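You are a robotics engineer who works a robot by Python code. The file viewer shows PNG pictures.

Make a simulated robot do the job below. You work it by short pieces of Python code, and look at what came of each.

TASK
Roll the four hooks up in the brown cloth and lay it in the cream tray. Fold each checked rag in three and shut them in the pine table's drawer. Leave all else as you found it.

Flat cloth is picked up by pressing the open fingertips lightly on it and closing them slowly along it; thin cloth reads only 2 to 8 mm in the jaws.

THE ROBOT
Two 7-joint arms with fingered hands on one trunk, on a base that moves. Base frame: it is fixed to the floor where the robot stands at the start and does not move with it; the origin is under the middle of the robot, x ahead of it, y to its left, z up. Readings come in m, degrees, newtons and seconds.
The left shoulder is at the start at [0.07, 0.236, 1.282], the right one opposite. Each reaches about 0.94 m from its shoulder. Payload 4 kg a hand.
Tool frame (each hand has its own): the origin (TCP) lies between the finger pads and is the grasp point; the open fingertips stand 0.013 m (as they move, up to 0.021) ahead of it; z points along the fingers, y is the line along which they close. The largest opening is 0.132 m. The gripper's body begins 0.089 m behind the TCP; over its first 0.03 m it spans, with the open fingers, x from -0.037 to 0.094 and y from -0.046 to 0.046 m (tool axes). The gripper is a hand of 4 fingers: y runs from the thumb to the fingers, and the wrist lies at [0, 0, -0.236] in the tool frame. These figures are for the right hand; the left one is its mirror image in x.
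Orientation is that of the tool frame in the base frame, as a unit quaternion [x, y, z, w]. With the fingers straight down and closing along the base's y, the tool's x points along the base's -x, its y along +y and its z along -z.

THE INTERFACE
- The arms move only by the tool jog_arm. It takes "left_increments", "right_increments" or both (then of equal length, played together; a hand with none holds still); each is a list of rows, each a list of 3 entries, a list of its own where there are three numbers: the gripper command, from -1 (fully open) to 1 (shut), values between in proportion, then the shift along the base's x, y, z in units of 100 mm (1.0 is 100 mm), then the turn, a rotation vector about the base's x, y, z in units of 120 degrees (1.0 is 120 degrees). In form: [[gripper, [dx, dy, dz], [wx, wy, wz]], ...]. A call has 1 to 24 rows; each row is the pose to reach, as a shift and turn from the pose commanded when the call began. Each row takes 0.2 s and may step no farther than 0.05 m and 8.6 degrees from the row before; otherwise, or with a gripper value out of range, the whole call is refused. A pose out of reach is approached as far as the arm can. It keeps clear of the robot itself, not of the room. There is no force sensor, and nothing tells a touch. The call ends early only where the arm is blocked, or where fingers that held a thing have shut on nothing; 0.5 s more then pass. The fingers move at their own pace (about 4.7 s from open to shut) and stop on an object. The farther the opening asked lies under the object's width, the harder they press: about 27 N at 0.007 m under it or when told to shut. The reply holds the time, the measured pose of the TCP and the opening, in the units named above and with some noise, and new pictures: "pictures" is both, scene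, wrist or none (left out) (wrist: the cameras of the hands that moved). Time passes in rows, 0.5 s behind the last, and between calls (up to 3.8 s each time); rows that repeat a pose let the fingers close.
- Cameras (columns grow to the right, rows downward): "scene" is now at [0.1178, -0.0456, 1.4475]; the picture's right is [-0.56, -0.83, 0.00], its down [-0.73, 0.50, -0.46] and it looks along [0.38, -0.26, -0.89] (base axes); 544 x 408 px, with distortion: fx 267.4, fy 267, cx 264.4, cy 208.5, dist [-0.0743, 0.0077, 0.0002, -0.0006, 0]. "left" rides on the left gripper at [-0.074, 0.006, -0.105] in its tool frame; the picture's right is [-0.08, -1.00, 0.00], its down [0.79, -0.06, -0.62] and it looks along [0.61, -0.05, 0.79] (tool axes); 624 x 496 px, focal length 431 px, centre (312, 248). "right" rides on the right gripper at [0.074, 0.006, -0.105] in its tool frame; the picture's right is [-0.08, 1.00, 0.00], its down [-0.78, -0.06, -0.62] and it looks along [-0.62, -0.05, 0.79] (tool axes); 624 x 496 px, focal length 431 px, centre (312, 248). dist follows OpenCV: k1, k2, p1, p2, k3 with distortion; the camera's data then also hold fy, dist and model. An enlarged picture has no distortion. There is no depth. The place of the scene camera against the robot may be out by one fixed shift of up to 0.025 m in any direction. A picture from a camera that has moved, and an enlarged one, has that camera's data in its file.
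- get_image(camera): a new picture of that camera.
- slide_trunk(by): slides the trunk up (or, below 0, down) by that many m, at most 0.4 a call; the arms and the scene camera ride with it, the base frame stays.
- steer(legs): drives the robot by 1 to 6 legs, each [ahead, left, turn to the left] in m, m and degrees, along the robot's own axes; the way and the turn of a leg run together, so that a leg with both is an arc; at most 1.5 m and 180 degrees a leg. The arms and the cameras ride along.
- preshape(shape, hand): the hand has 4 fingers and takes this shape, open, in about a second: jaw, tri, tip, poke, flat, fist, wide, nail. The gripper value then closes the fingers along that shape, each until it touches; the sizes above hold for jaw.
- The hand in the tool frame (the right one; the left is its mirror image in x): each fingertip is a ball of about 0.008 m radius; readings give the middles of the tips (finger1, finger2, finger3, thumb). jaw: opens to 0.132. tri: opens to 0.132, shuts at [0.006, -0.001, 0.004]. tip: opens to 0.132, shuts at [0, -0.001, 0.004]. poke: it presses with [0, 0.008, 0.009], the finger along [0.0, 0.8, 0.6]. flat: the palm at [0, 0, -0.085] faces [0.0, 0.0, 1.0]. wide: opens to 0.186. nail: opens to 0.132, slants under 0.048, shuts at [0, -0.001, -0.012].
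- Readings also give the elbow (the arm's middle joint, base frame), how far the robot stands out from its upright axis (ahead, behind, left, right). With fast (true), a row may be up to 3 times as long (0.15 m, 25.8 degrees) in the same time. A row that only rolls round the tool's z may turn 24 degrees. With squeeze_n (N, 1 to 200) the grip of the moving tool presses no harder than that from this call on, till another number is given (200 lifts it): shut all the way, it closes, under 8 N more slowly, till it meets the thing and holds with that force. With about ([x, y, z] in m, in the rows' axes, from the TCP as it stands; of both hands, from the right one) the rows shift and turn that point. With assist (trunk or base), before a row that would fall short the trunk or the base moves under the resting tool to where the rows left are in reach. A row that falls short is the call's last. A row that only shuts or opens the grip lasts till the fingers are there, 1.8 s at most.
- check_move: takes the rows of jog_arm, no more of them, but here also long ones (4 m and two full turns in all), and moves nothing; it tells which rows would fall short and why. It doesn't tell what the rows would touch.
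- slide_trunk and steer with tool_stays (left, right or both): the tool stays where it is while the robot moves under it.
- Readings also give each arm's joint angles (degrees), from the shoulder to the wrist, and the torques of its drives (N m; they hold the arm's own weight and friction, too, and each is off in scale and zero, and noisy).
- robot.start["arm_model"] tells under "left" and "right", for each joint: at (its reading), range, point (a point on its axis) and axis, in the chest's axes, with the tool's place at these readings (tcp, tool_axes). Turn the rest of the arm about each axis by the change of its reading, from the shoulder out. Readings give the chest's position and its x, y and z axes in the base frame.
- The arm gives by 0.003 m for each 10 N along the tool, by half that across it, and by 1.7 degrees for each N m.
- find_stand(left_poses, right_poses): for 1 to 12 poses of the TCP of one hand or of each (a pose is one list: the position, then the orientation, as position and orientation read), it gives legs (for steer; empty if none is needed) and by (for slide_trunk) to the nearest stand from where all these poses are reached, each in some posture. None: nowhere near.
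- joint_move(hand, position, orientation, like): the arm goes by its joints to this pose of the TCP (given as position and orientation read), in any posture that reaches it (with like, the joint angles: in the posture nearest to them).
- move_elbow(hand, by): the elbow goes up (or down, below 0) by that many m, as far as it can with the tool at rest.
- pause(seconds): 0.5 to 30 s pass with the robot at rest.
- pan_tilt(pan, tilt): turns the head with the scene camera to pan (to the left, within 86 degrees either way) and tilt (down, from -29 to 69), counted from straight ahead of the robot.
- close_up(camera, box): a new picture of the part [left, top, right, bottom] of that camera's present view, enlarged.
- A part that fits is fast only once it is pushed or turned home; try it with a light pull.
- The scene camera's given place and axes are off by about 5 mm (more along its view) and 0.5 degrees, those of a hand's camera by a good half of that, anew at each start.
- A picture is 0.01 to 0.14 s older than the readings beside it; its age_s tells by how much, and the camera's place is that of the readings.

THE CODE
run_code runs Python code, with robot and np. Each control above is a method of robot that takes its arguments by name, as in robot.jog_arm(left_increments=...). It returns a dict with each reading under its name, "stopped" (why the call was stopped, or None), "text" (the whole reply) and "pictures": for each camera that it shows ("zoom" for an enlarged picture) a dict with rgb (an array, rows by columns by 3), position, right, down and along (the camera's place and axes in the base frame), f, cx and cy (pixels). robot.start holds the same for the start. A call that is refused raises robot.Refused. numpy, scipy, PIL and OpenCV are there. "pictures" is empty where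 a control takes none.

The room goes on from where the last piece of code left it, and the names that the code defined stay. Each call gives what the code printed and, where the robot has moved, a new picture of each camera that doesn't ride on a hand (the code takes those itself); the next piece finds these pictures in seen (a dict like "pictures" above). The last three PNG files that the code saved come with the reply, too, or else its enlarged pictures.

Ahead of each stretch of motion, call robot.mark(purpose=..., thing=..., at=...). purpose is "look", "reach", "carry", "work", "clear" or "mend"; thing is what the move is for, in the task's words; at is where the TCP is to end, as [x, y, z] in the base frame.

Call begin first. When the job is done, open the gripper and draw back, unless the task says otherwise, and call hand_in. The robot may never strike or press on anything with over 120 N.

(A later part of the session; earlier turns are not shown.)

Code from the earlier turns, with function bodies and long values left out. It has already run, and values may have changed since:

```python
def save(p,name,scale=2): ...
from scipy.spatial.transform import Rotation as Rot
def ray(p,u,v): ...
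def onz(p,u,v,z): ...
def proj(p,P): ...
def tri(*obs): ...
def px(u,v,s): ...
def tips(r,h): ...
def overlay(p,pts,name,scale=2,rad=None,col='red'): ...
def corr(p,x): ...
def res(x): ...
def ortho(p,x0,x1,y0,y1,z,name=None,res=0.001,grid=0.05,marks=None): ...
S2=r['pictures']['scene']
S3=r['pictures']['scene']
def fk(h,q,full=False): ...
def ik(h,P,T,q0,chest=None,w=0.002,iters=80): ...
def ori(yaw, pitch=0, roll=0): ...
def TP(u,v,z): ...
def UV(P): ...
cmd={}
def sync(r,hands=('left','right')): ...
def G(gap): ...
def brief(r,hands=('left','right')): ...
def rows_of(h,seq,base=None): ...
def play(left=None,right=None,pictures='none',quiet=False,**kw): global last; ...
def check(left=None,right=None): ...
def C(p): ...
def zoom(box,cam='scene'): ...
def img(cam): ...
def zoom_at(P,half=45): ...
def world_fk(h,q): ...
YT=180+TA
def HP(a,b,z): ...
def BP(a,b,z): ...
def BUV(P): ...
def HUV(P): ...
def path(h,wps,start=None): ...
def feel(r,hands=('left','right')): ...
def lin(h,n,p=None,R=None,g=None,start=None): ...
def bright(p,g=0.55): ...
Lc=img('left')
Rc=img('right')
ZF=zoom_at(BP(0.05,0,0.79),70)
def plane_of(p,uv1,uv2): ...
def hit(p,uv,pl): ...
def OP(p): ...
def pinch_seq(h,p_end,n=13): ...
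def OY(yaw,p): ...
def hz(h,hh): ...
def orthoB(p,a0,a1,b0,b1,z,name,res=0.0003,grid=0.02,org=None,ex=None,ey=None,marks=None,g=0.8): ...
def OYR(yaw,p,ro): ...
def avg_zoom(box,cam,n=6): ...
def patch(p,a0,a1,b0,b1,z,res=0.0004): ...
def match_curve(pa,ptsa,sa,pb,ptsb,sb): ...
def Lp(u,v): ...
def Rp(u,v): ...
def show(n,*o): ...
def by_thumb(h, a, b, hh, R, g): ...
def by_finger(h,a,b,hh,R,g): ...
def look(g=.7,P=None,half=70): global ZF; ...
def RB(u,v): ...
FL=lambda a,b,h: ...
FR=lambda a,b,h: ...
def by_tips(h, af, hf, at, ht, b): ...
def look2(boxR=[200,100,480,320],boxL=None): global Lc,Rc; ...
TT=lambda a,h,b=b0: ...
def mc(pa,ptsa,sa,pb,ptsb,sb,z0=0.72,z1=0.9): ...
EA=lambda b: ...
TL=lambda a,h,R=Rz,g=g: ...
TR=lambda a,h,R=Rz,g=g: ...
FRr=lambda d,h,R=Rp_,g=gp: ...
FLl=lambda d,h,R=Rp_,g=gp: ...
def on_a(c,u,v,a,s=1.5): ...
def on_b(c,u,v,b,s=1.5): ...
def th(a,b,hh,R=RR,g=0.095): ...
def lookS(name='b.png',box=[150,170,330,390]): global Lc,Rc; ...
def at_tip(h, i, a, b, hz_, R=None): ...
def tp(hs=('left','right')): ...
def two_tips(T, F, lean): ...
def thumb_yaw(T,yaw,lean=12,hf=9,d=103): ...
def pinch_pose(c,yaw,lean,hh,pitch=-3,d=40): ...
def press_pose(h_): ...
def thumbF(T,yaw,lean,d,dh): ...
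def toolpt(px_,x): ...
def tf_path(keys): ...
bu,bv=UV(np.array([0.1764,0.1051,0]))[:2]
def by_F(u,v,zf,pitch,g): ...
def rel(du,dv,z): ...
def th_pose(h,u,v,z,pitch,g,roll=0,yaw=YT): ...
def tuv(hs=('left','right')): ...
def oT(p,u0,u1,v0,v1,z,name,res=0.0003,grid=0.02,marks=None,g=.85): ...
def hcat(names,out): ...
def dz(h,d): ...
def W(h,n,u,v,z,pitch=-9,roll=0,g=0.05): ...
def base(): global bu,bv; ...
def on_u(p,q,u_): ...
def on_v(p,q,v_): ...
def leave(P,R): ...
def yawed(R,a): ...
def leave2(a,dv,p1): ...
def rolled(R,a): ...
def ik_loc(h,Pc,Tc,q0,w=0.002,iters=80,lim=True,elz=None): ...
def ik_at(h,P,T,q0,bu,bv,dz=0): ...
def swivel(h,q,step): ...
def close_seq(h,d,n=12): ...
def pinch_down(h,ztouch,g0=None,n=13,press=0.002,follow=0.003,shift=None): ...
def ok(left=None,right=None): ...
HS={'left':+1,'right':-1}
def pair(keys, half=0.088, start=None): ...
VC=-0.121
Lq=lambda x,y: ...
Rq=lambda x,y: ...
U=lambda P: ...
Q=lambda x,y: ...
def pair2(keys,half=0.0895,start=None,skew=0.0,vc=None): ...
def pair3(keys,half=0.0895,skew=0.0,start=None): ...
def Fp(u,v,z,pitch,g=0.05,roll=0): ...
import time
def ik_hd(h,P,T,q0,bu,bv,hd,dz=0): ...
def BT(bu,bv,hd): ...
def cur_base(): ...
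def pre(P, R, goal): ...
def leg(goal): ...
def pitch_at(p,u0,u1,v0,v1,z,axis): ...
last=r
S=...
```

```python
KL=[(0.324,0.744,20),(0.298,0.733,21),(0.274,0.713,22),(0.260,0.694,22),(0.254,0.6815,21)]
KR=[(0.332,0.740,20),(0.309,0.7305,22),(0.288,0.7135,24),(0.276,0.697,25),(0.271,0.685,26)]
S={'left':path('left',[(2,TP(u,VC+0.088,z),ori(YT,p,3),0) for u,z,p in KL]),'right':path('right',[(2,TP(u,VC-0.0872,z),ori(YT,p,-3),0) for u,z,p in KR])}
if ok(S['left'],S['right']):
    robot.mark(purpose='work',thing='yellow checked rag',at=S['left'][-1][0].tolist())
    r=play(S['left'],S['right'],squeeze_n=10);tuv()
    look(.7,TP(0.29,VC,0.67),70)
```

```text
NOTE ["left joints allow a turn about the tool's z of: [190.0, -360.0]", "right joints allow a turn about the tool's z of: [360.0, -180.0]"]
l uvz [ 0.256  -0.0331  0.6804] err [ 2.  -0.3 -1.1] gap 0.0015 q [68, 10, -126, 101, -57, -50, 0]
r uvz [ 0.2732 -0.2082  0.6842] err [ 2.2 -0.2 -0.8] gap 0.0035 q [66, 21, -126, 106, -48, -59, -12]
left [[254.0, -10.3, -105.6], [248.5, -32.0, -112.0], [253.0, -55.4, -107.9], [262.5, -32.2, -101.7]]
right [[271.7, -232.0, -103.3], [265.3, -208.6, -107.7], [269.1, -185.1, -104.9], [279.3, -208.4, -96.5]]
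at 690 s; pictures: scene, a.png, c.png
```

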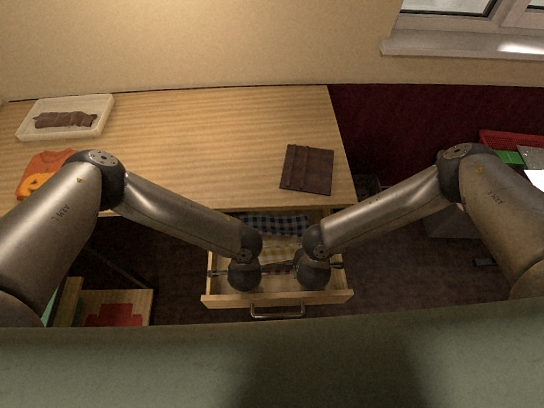

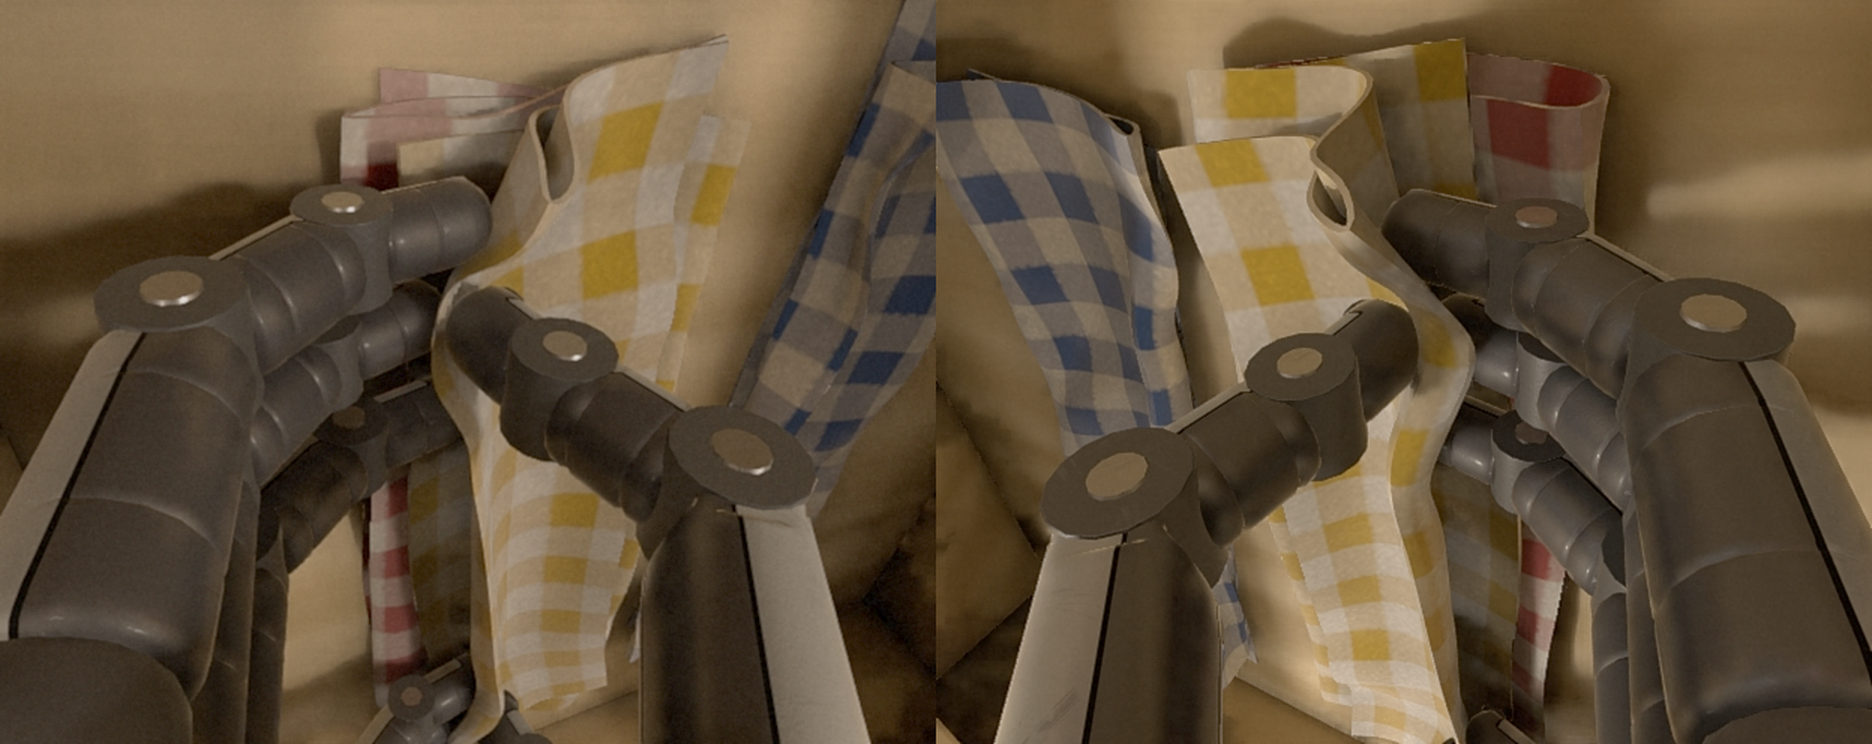

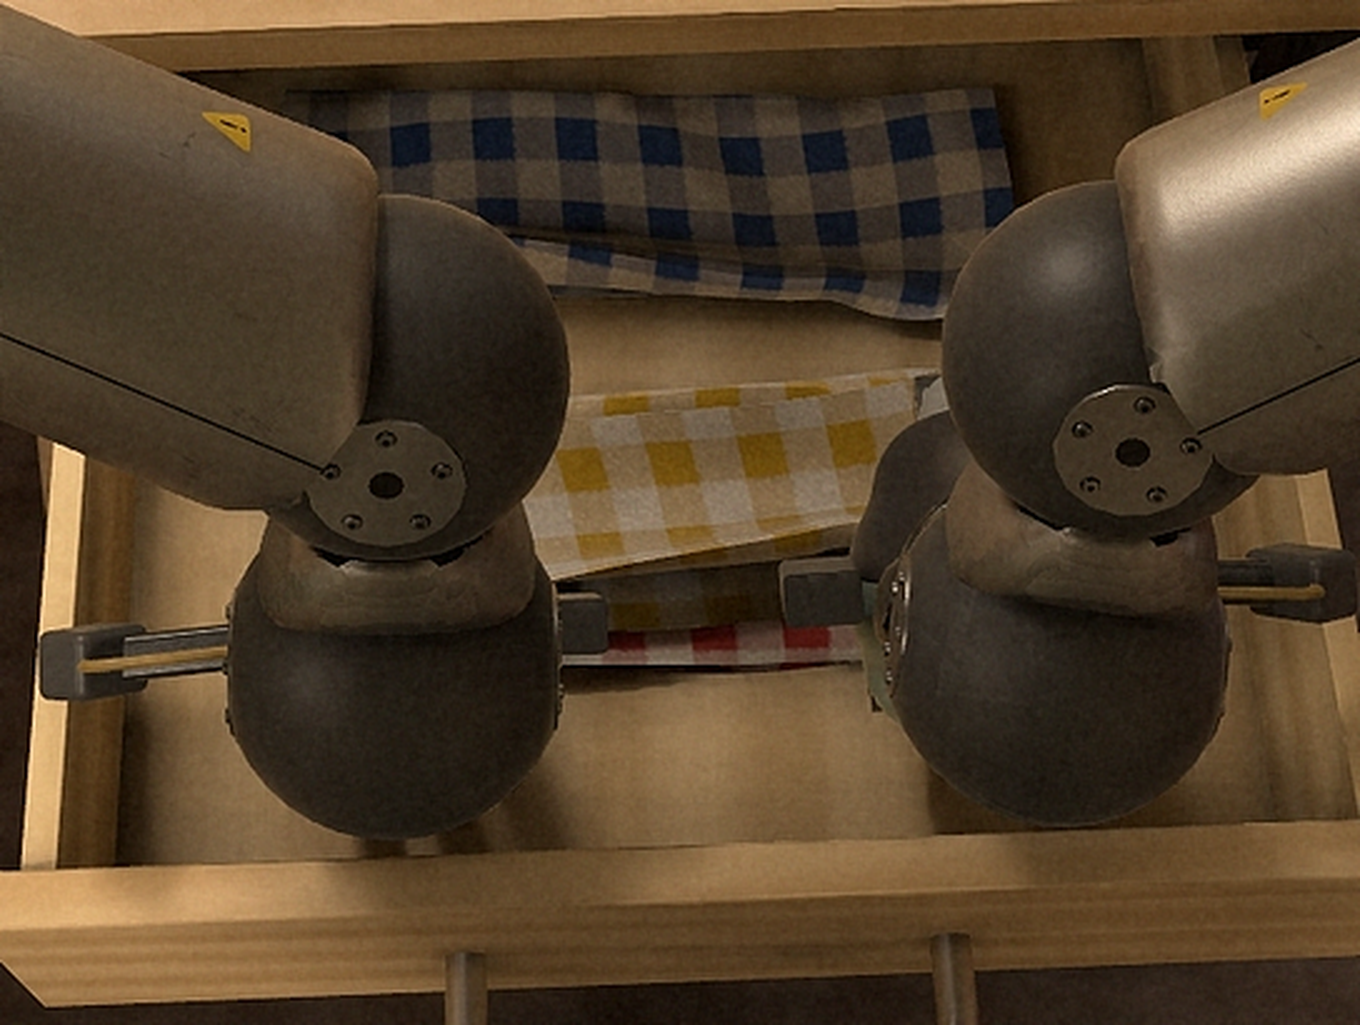

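```python
KL=[(0.249,0.088,0.682,18,3,0.014),(0.239,0.090,0.680,12,2,0.018),(0.231,0.095,0.6775,6,1,0.018)]
KR=[(0.265,0.0872,0.6855,22,3,0.016),(0.252,0.090,0.684,15,2,0.022),(0.240,0.097,0.682,8,1,0.022)]
S={h:path(h,[(3,TP(u,VC+HS[h]*hf,z),ori(YT,p,HS[h]*ln),g) for u,hf,z,p,ln,g in K]) for h,K in(('left',KL),('right',KR))}
if ok(S['left'],S['right']):
    robot.mark(purpose='work',thing='yellow checked rag',at=S['left'][-1][0].tolist())
    r=play(S['left'],S['right']);tuv()
    look(.7,TP(0.29,VC,0.67),70)
```

```text
NOTE ["left joints allow a turn about the tool's z of: [180.0, -210.0]", "right joints allow a turn about the tool's z of: [360.0, -170.0]"]
l uvz [ 0.2333 -0.0267  0.6773] err [ 2.2 -0.9 -0.2] gap 0.0175 q [69, 15, -123, 100, -55, -32, -8]
r uvz [ 0.2422 -0.2186  0.6813] err [ 2.1 -0.8 -0.7] gap 0.0213 q [68, 26, -121, 105, -53, -37, -15]
left [[218.0, -3.5, -112.3], [217.1, -26.6, -112.0], [217.5, -49.2, -113.0], [251.9, -27.3, -107.5]]
right [[224.6, -241.5, -109.8], [223.7, -218.2, -109.8], [223.9, -196.1, -109.8], [261.4, -218.6, -103.1]]
at 692 s; pictures: scene, a.png, c.png
```

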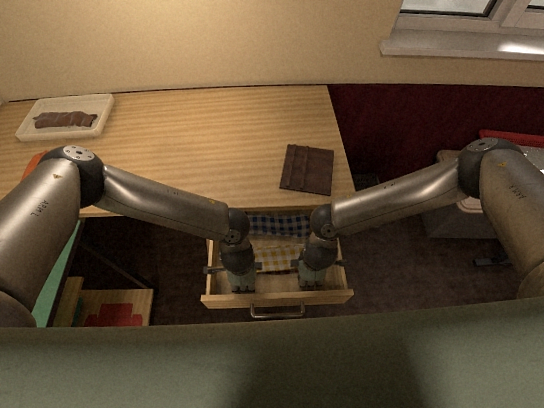

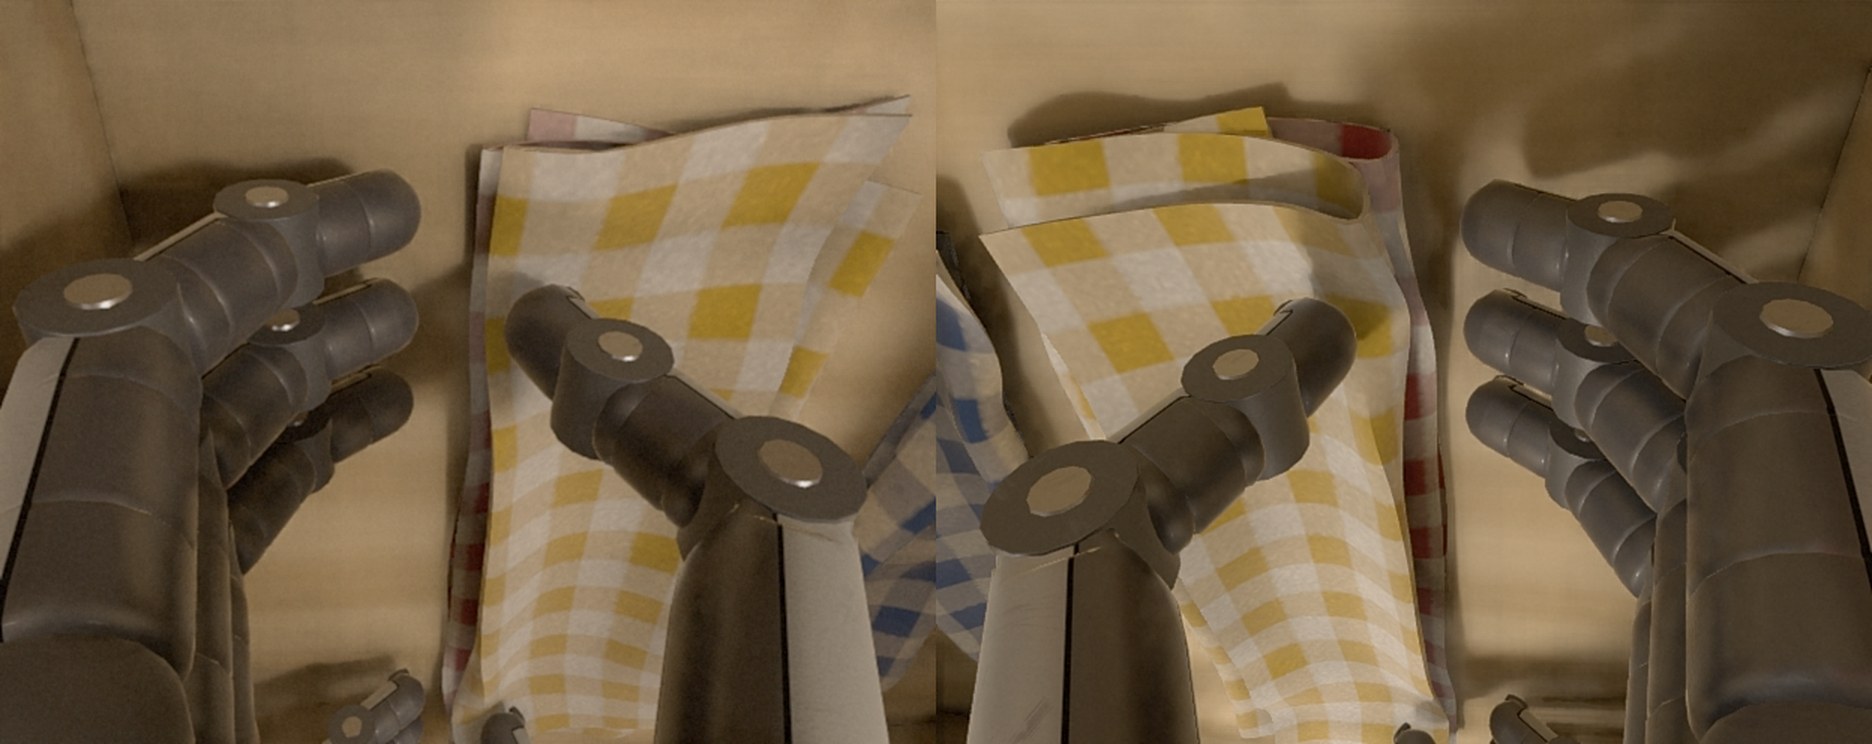

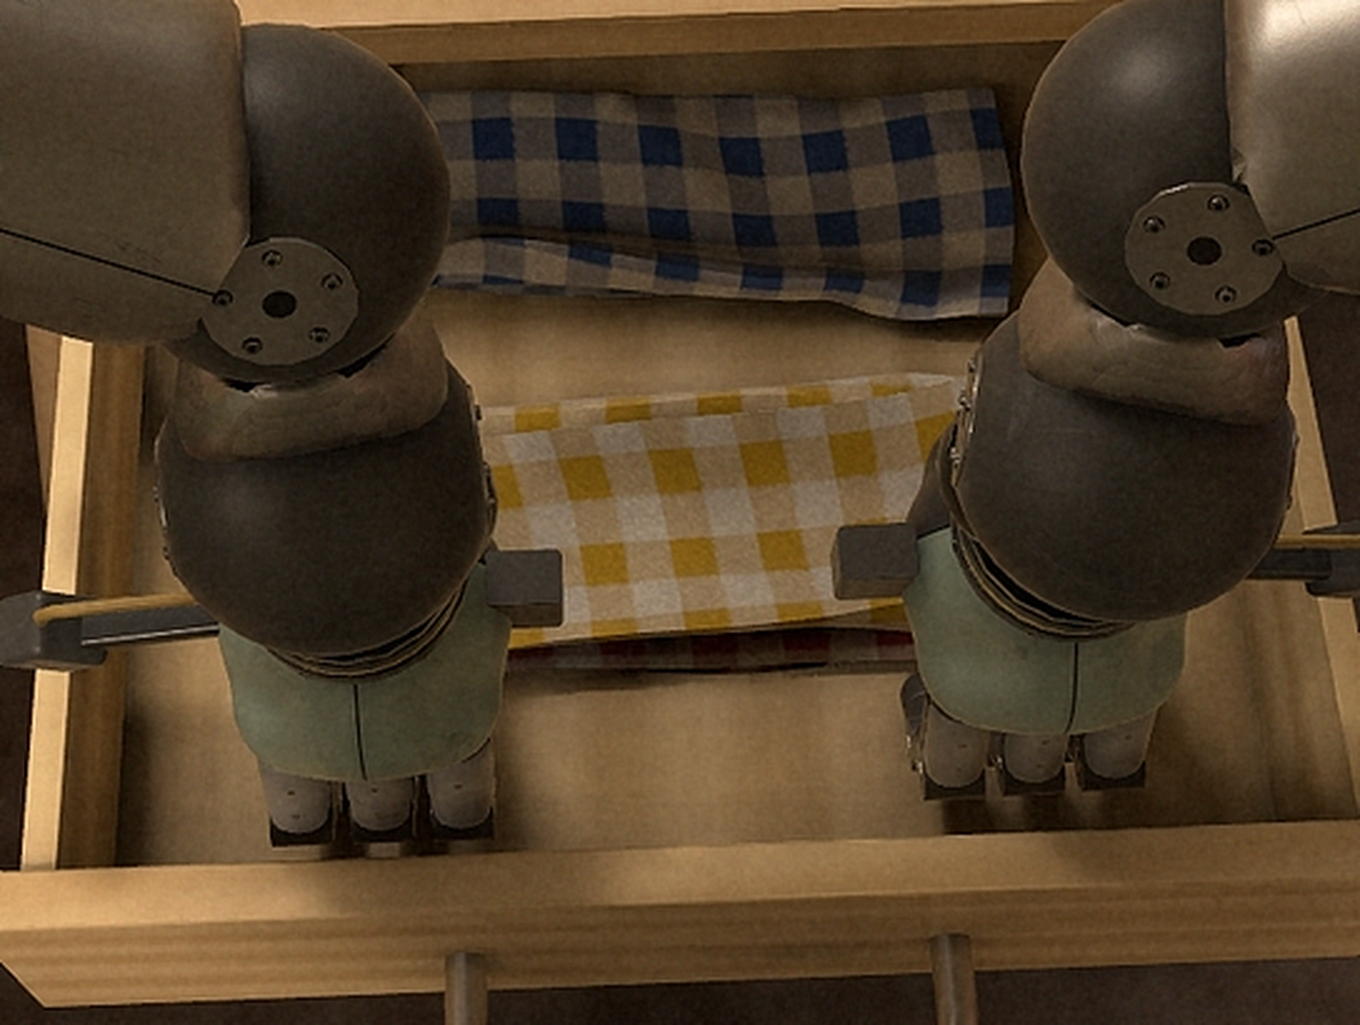

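```python
Rl=Rot.from_quat(last['left_orientation']).as_matrix();Pl=np.array(last['left_position'])
for x,y in[(568,346),(747,443),(860,640)]:
    o,d=ray(Lc,*Lq(x,y));o=Rl.T@(o-Pl);d=Rl.T@d;print('thumb shut',np.round((o+d*(-0.012-o[0])/d[0])*1000))
zh=C(zoom_at(TP(0.14,VC,0.70),45));save(bright(zh,.7),'a.png',2.5)
q=last['right_joint angles']
for u,z,p in[(0.24,0.78,8),(0.075,0.78,10),(0.075,0.66,15),(0.075,0.655,22),(0.2,0.652,27),(0.365,0.65,30)]:
    res=ik_hd('right',TP(u,-0.155,z),ori(YT,p),q,bu,bv,0);q=res[0];print(u,z,p,res)
```

```text
thumb shut [-12. -17. -16.]
thumb shut [-12. -41. -38.]
thumb shut [-12. -43. -68.]
0.24 0.78 8 ([77.0, 18.0, -115.0, 115.0, -69.0, -31.0, 5.0], np.float64(0.0), np.float64(0.0), [0.39, -0.32, 1.19])
0.075 0.78 10 ([73.0, -4.0, -129.0, 131.0, -82.0, -44.0, 52.0], np.float64(0.0), np.float64(0.0), [0.39, -0.19, 1.16])
0.075 0.66 15 ([60.0, -2.0, -140.0, 110.0, -63.0, -58.0, 29.0], np.float64(0.0), np.float64(0.0), [0.35, -0.2, 1.09])
0.075 0.655 22 ([53.0, -4.0, -140.0, 107.0, -75.0, -67.0, 40.0], np.float64(0.0), np.float64(0.0), [0.33, -0.19, 1.06])
0.2 0.652 27 ([67.0, -2.0, -144.0, 102.0, -50.0, -59.0, 17.0], np.float64(0.0), np.float64(0.0), [0.38, -0.2, 1.12])
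0.365 0.65 30 ([74.0, 3.0, -143.0, 86.0, -32.0, -43.0, -7.0], np.float64(0.0), np.float64(0.0), [0.39, -0.23, 1.16])
at 692 s; pictures: a.png
```

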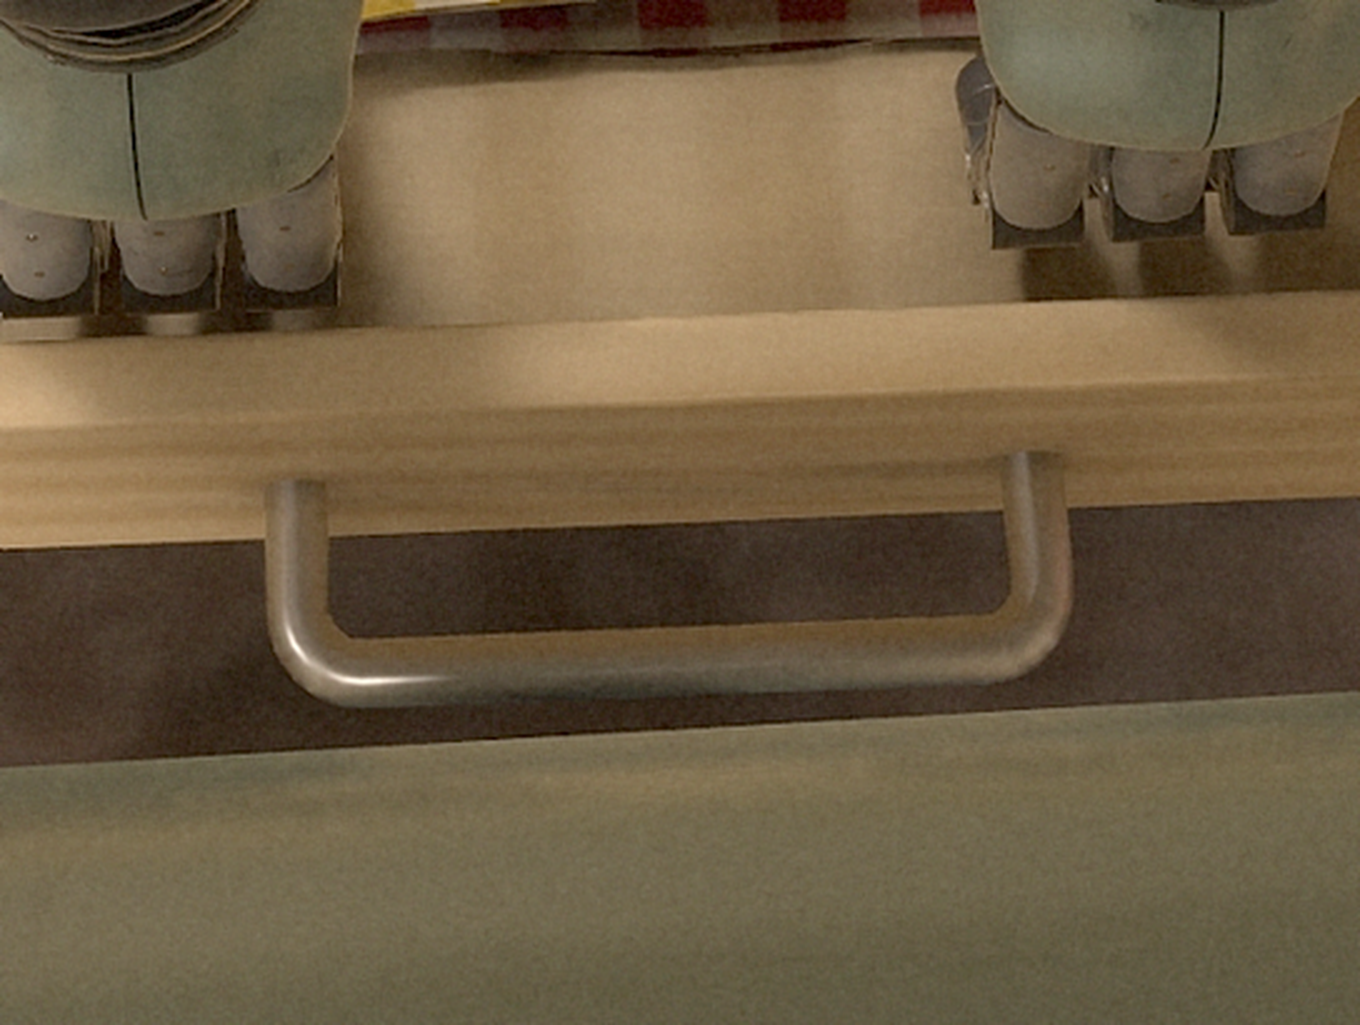

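```python
for x,y in[(400,672),(660,662),(950,650)]: print('bar',U(onz(zh,*Q(x,y),0.688)))
ul,vl,zl_=UV(cmd['left'][0]);ur,vr,zr_=UV(cmd['right'][0])
sl=path('left',[(2,TP(ul+0.003,vl,zl_+0.028),ori(YT,6,1),0.018),(3,TP(ul+0.006,vl+0.004,0.785),ori(YT,6),0.02),(4,TP(0.235,0.07,0.86),ori(YT,6),0.06),(8,TP(0.21,0.17,0.91),ori(YT,8),0.132)])
sr=path('right',[(2,TP(ur+0.001,vr,zr_+0.028),ori(YT,8,-1),0.02),(3,TP(ur-0.002,vr+0.008,0.782),ori(YT,9),0.012),(3,TP(0.16,-0.18,0.80),ori(YT,11),0.004),(3,TP(0.092,-0.155,0.775),ori(YT,14),0.002),(3,TP(0.074,-0.146,0.715),ori(YT,18),0.002),(3,TP(0.078,-0.145,0.678),ori(YT,21),0.002)])
push=path('right',[(3,TP(0.10,-0.145,0.677),ori(YT,22),0.002),(14,TP(0.355,-0.145,0.677),ori(YT,30),0.002)],start=sr[-1])
print(ok(sl,sr),ok(sl,sr+push))
print([U(p) for p,_,_ in sr])
```

```text
bar [114.0, -69.0, 688.0]
bar [114.0, -118.0, 688.0]
bar [114.0, -172.0, 688.0]
right hand would fall short: row 11, 12 (row 11: the arm would meet the robot's body; short by 0.013 m and 1.0 degrees; another posture of the arm reaches the last pose; with assist the robot looks for a place from which the rows are in reach)
left fingertips at the last pose, as now bent (base frame): [[0.214, 0.173, 0.902], [0.212, 0.15, 0.902], [0.21, 0.127, 0.902], [0.246, 0.147, 0.907]]
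right fingertips at the last pose, as now bent (base frame): [[0.048, -0.173, 0.665], [0.05, -0.15, 0.665], [0.052, -0.127, 0.665], [0.086, -0.154, 0.68]]
right hand would fall short: row 8, 9 (row 8: the arm would meet the robot's body; short by 0.012 m and 1.0 degrees; another posture of the arm reaches the last pose; with assist the robot looks for a place from which the rows are in reach)
left fingertips at the last pose, as now bent (base frame): [[0.214, 0.173, 0.902], [0.212, 0.15, 0.902], [0.21, 0.127, 0.902], [0.246, 0.147, 0.907]]
right fingertips at the last pose, as now bent (base frame): [[0.326, -0.201, 0.662], [0.328, -0.178, 0.662], [0.33, -0.155, 0.662], [0.361, -0.181, 0.682]]
False False
[[241.0, -218.0, 693.0], [241.0, -218.0, 710.0], [241.0, -217.0, 734.0], [240.0, -214.0, 763.0], [238.0, -210.0, 782.0], [222.0, -202.0, 791.0], [191.0, -191.0, 797.0], [160.0, -180.0, 800.0], [134.0, -170.0, 796.0], [108.0, -161.0, 787.0], [92.0, -155.0, 775.0], [83.0, -151.0, 758.0], [77.0, -148.0, 735.0], [74.0, -146.0, 715.0], [75.0, -146.0, 700.0], [77.0, -145.0, 687.0], [78.0, -145.0, 678.0]]
at 692 s; pictures: scene
```

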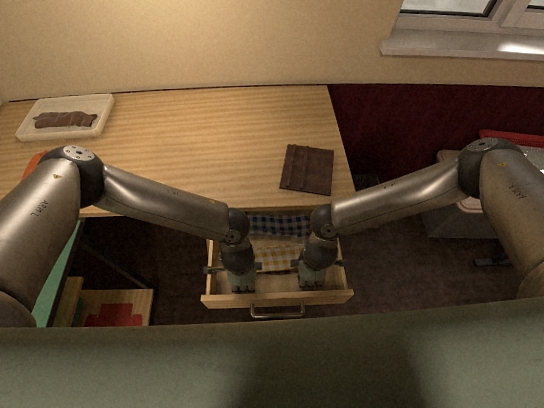

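```python
sr=path('right',[(2,TP(ur+0.001,vr,zr_+0.028),ori(YT,7,-1),0.02),(3,TP(ur-0.002,vr+0.008,0.778),ori(YT,5),0.012),(3,TP(0.16,-0.185,0.787),ori(YT,2),0.004),(3,TP(0.095,-0.162,0.768),ori(YT,3),0.002),(3,TP(0.079,-0.152,0.715),ori(YT,9),0.002),(3,TP(0.082,-0.15,0.678),ori(YT,15),0.002)])
push=path('right',[(3,TP(0.105,-0.15,0.678),ori(YT,18),0.002),(14,TP(0.355,-0.15,0.677),ori(YT,30),0.002)],start=sr[-1])
print(ok(sl,sr),ok(sl,sr+push))
# clearance of thumb/finger outline to the panel (u .149-.163, top .748) and bar (u .114, z .688)
pts=np.array([[-7,1.5,8],[-17,-16,9.5],[-29,-27,10],[-41,-38,11.5],[-43,-68,13],[8,5,8],[23,-14,10],[38,-41,11]])/1000
for P,R,g in sr[3:]:
    c=[];b=[]
    for y,z,r_ in pts:
        X=UV(P+R@np.array([0,y+np.sign(y)*g/2,z]));du=max(0.147-X[0],X[0]-0.164,0);dzz=max(X[2]-0.75,0);c.append(np.hypot(du,dzz)-r_);b.append(np.hypot(X[0]-0.113,X[2]-0.689)-r_-0.006)
    print(U(P),round(min(c)*1000),round(min(b)*1000))
```

```text
True True
[240.0, -214.0, 762.0] 40 111
[238.0, -210.0, 778.0] 49 122
[222.0, -203.0, 783.0] 44 117
[190.0, -194.0, 786.0] 26 99
[160.0, -185.0, 787.0] 24 86
[135.0, -177.0, 784.0] 25 77
[110.0, -168.0, 777.0] 30 69
[95.0, -162.0, 768.0] 39 64
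[87.0, -158.0, 753.0] 36 52
[81.0, -154.0, 733.0] 27 36
[79.0, -152.0, 715.0] 22 23
[80.0, -151.0, 700.0] 22 14
[81.0, -150.0, 687.0] 22 10
[82.0, -150.0, 678.0] 23 4
at 692 s; pictures: scene
```

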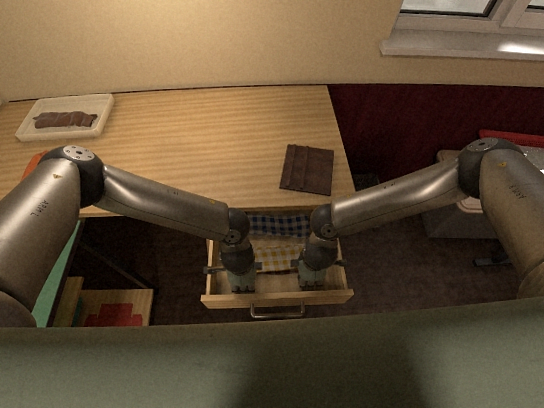

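```python
robot.mark(purpose='reach',thing="pine table's drawer",at=sr[-1][0].tolist())
r=play(sl,sr);tuv(('right',))
look(.7,TP(0.33,VC,0.67),70);oT(ZF,0.16,0.48,-0.32,0.08,0.665,'b.png',res=0.00035)
```

```text
NOTE ["left joints allow a turn about the tool's z of: [160.0, -180.0]", "right joints allow a turn about the tool's z of: [360.0, -210.0]"]
l uvz [0.2118 0.1704 0.9088] err [ 1.8  0.2 -1.2] gap 0.118 q [99, 63, -116, 144, -74, -20, -12]
r uvz [ 0.0842 -0.1496  0.6772] err [ 2.2  0.2 -0.8] gap 0.0 q [59, 0, -135, 113, -70, -58, 31]
right [[80.5, -172.2, -112.1], [78.5, -148.6, -113.9], [81.1, -126.4, -110.7], [92.2, -150.1, -106.2]]
at 697 s; pictures: scene, a.png, c.png, b.png
```

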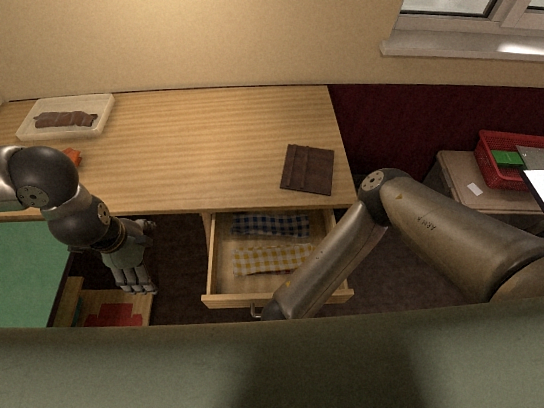

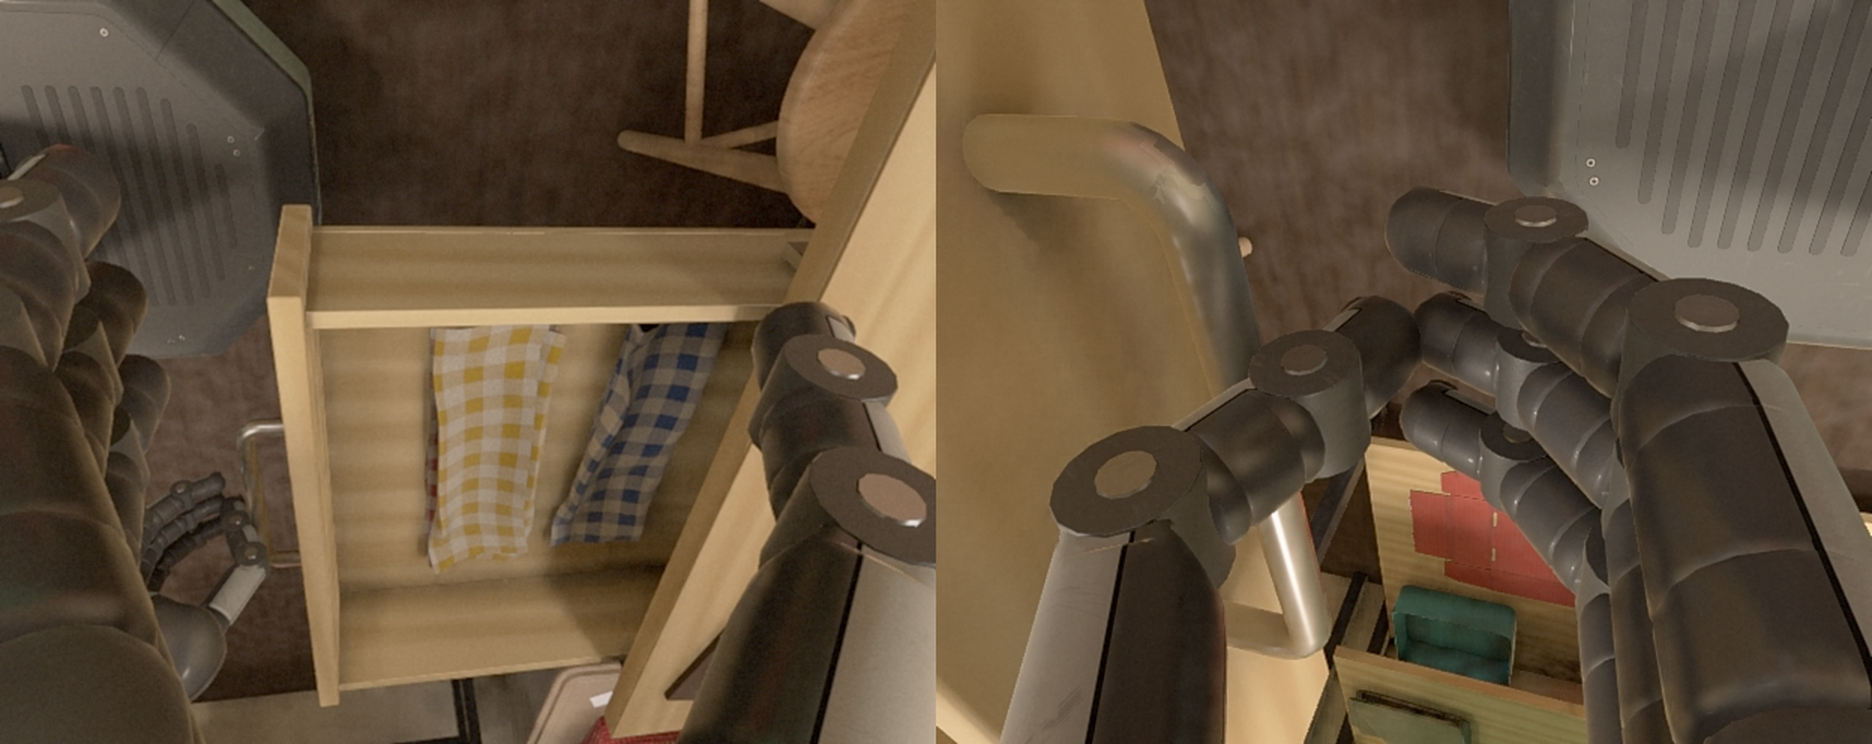

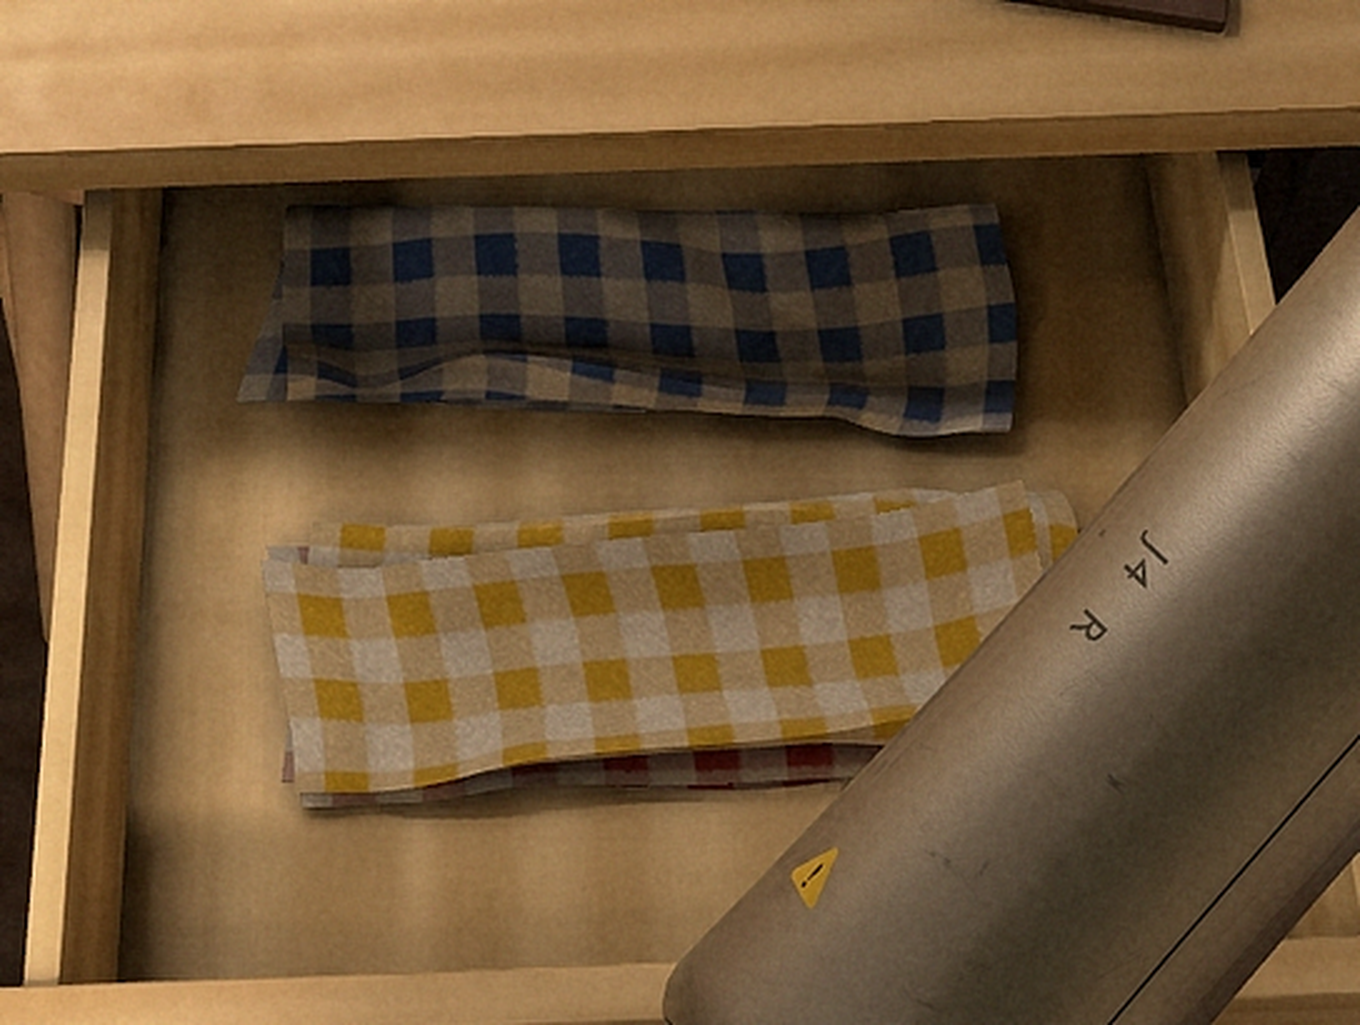

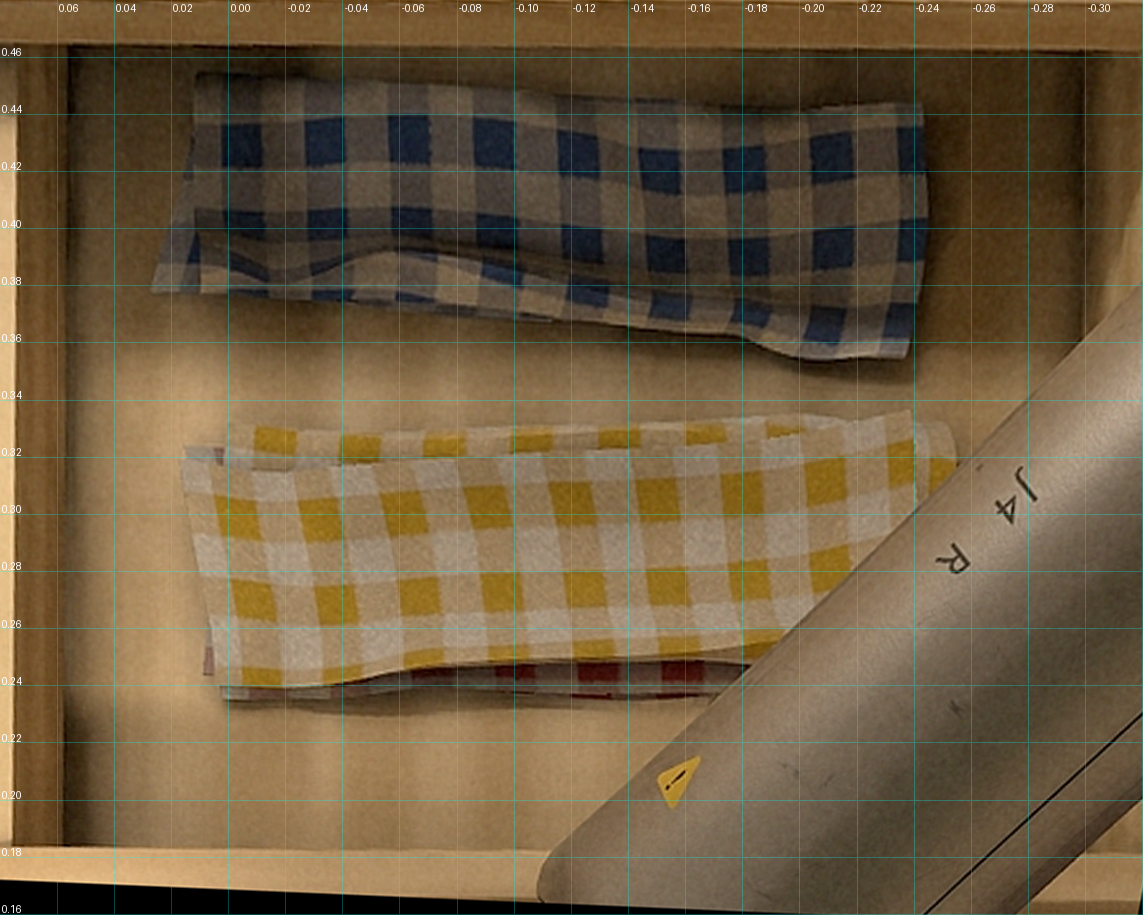

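```python
import os,glob
print(sorted([(round(os.path.getmtime(f)-time.time()),f) for f in glob.glob('*.png')])[:60])
pics=[k for k,v in list(globals().items()) if isinstance(v,dict) and 'rgb' in v and 'position' in v]
for k in pics:
    v=globals()[k]
    if v['rgb'].shape[:2]==(408,544) and v['f']<300: print(k,np.round(v['position'],2),np.round(v['along'],2))
zb=zoom([270,200,500,390],'left');save(bright(zb,.65),'a.png',2)
save(robot.start['pictures']['scene'] if 'pictures' in robot.start else robot.start['scene'],'b.png',2.5)
```

```text
[(-15596, 's0.png'), (-15583, 'l0.png'), (-15582, 'r0.png'), (-15578, 's1.png'), (-15550, 'z1.png'), (-15549, 'z2.png'), (-15547, 'z3.png'), (-15505, 'z6.png'), (-15488, 'o3.png'), (-15472, 's2.png'), (-15467, 's3.png'), (-15464, 's4.png'), (-15267, 'zr.png'), (-15266, 'z7.png'), (-15211, 'z8.png'), (-15209, 'z9.png'), (-14823, 'o2.png'), (-12562, 'o1.png'), (-2083, 't1.png'), (-2083, 't2.png'), (-635, 'b1.png'), (-634, 'b2.png'), (-21, 'a.png'), (-18, 'b.png'), (-18, 'c.png')]
s [-0.01 -0.04  1.46] [ 0.51 -0.07 -0.86]
S1 [0.23 0.01 1.46] [-0.02 -0.57 -0.82]
S0 [ 0.12 -0.05  1.45] [ 0.38 -0.26 -0.89]
S2 [0.07 0.11 1.49] [ 0.14  0.81 -0.57]
S3 [ 0.08 -0.11  1.49] [ 0.21 -0.79 -0.58]
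S4 [ 0.14 -0.01  1.46] [ 0.57 -0.05 -0.82]
S5 [ 0.25 -0.    1.46] [ 0.56 -0.1  -0.82]
at 697 s; pictures: a.png, b.png
```

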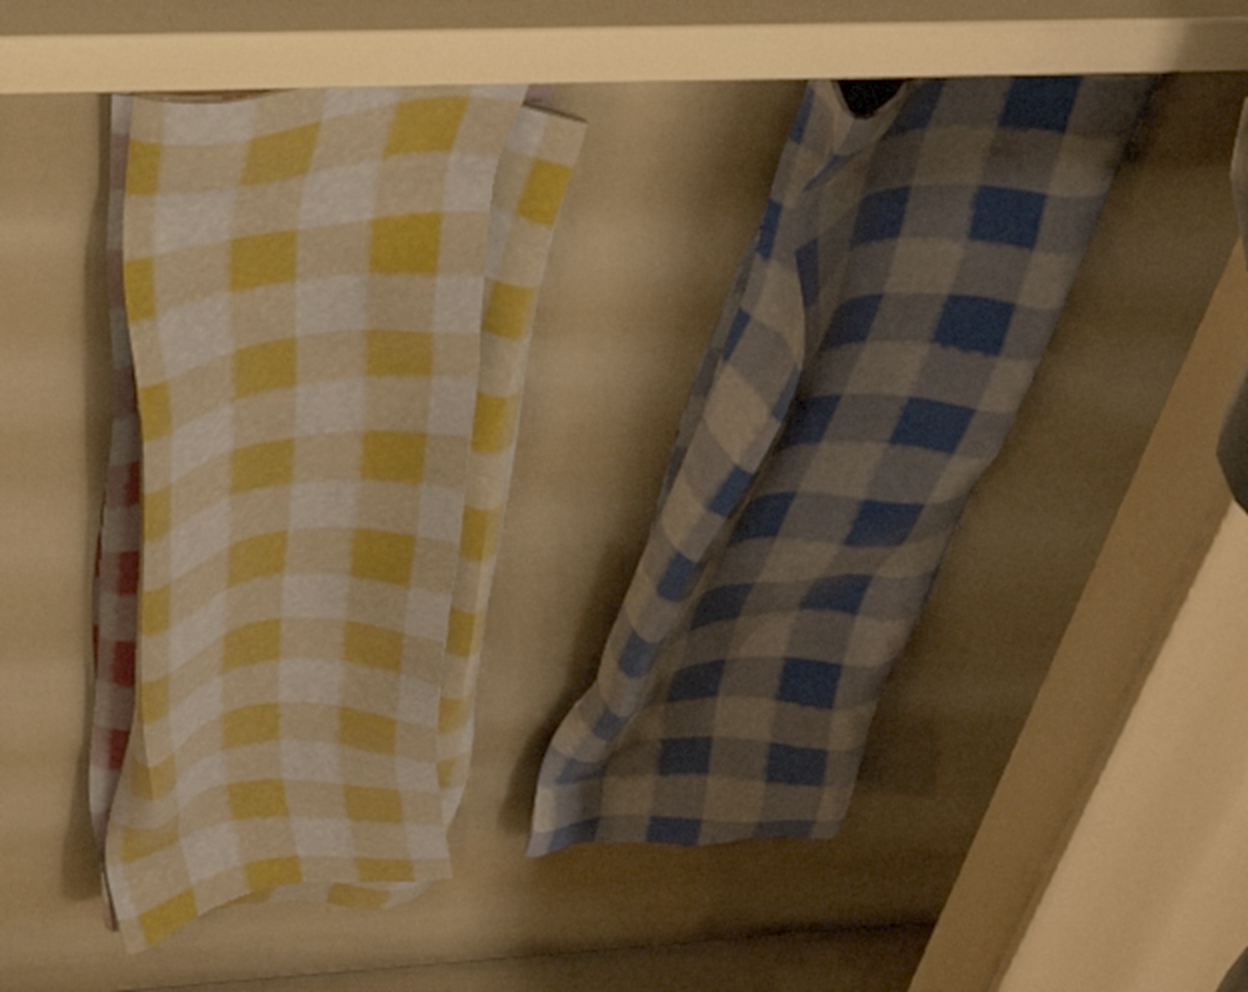

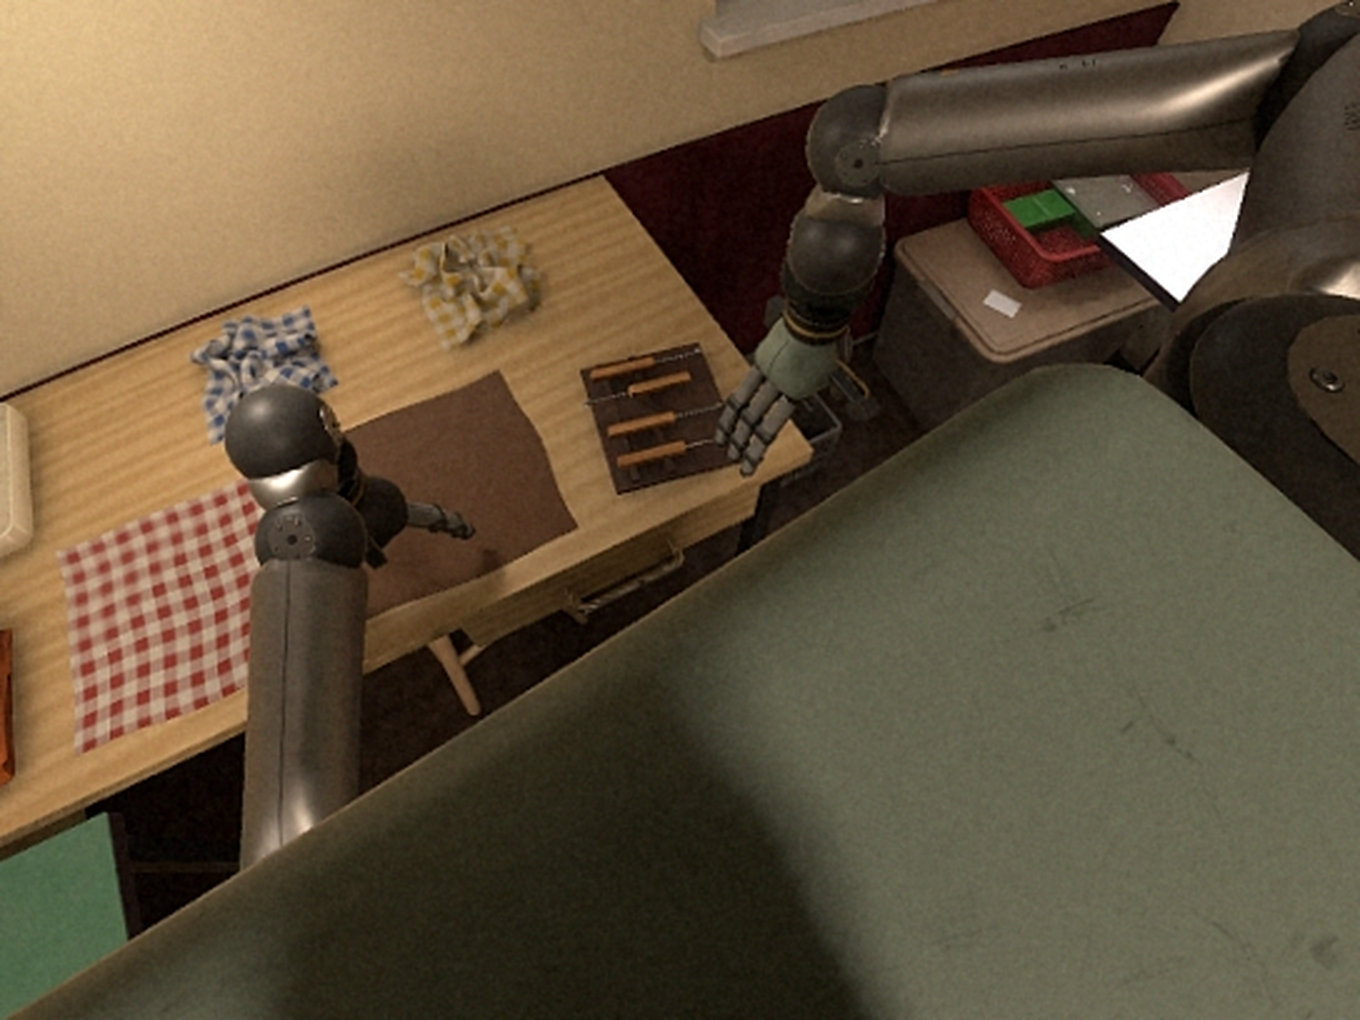

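```python
for o in[((ZF,*Q(510,355)),(zb,*px(800,372,2))),((ZF,*Q(1010,432)),(zb,*px(528,856,2))),((ZF,*Q(998,205)),(zb,*px(838,836,2))),((ZF,*Q(1022,480)),(zb,*px(451,878,2))),((ZF,*Q(313,522)),(zb,*px(587,122,2)))]:
    X,e=tri(*o);print(U(X),e)
save(S2,'a.png',2.2);save(S3,'b.png',2.2)
```

```text
[389.0, -67.0, 667.0] [0.0016, 0.0016]
[354.0, -237.0, 664.0] [0.0006, 0.0006]
[445.0, -245.0, 659.0] [0.0015, 0.0015]
[333.0, -238.0, 669.0] [0.0015, 0.0015]
[329.0, 0.0, 667.0] [0.002, 0.002]
at 697 s; pictures: a.png, b.png
```

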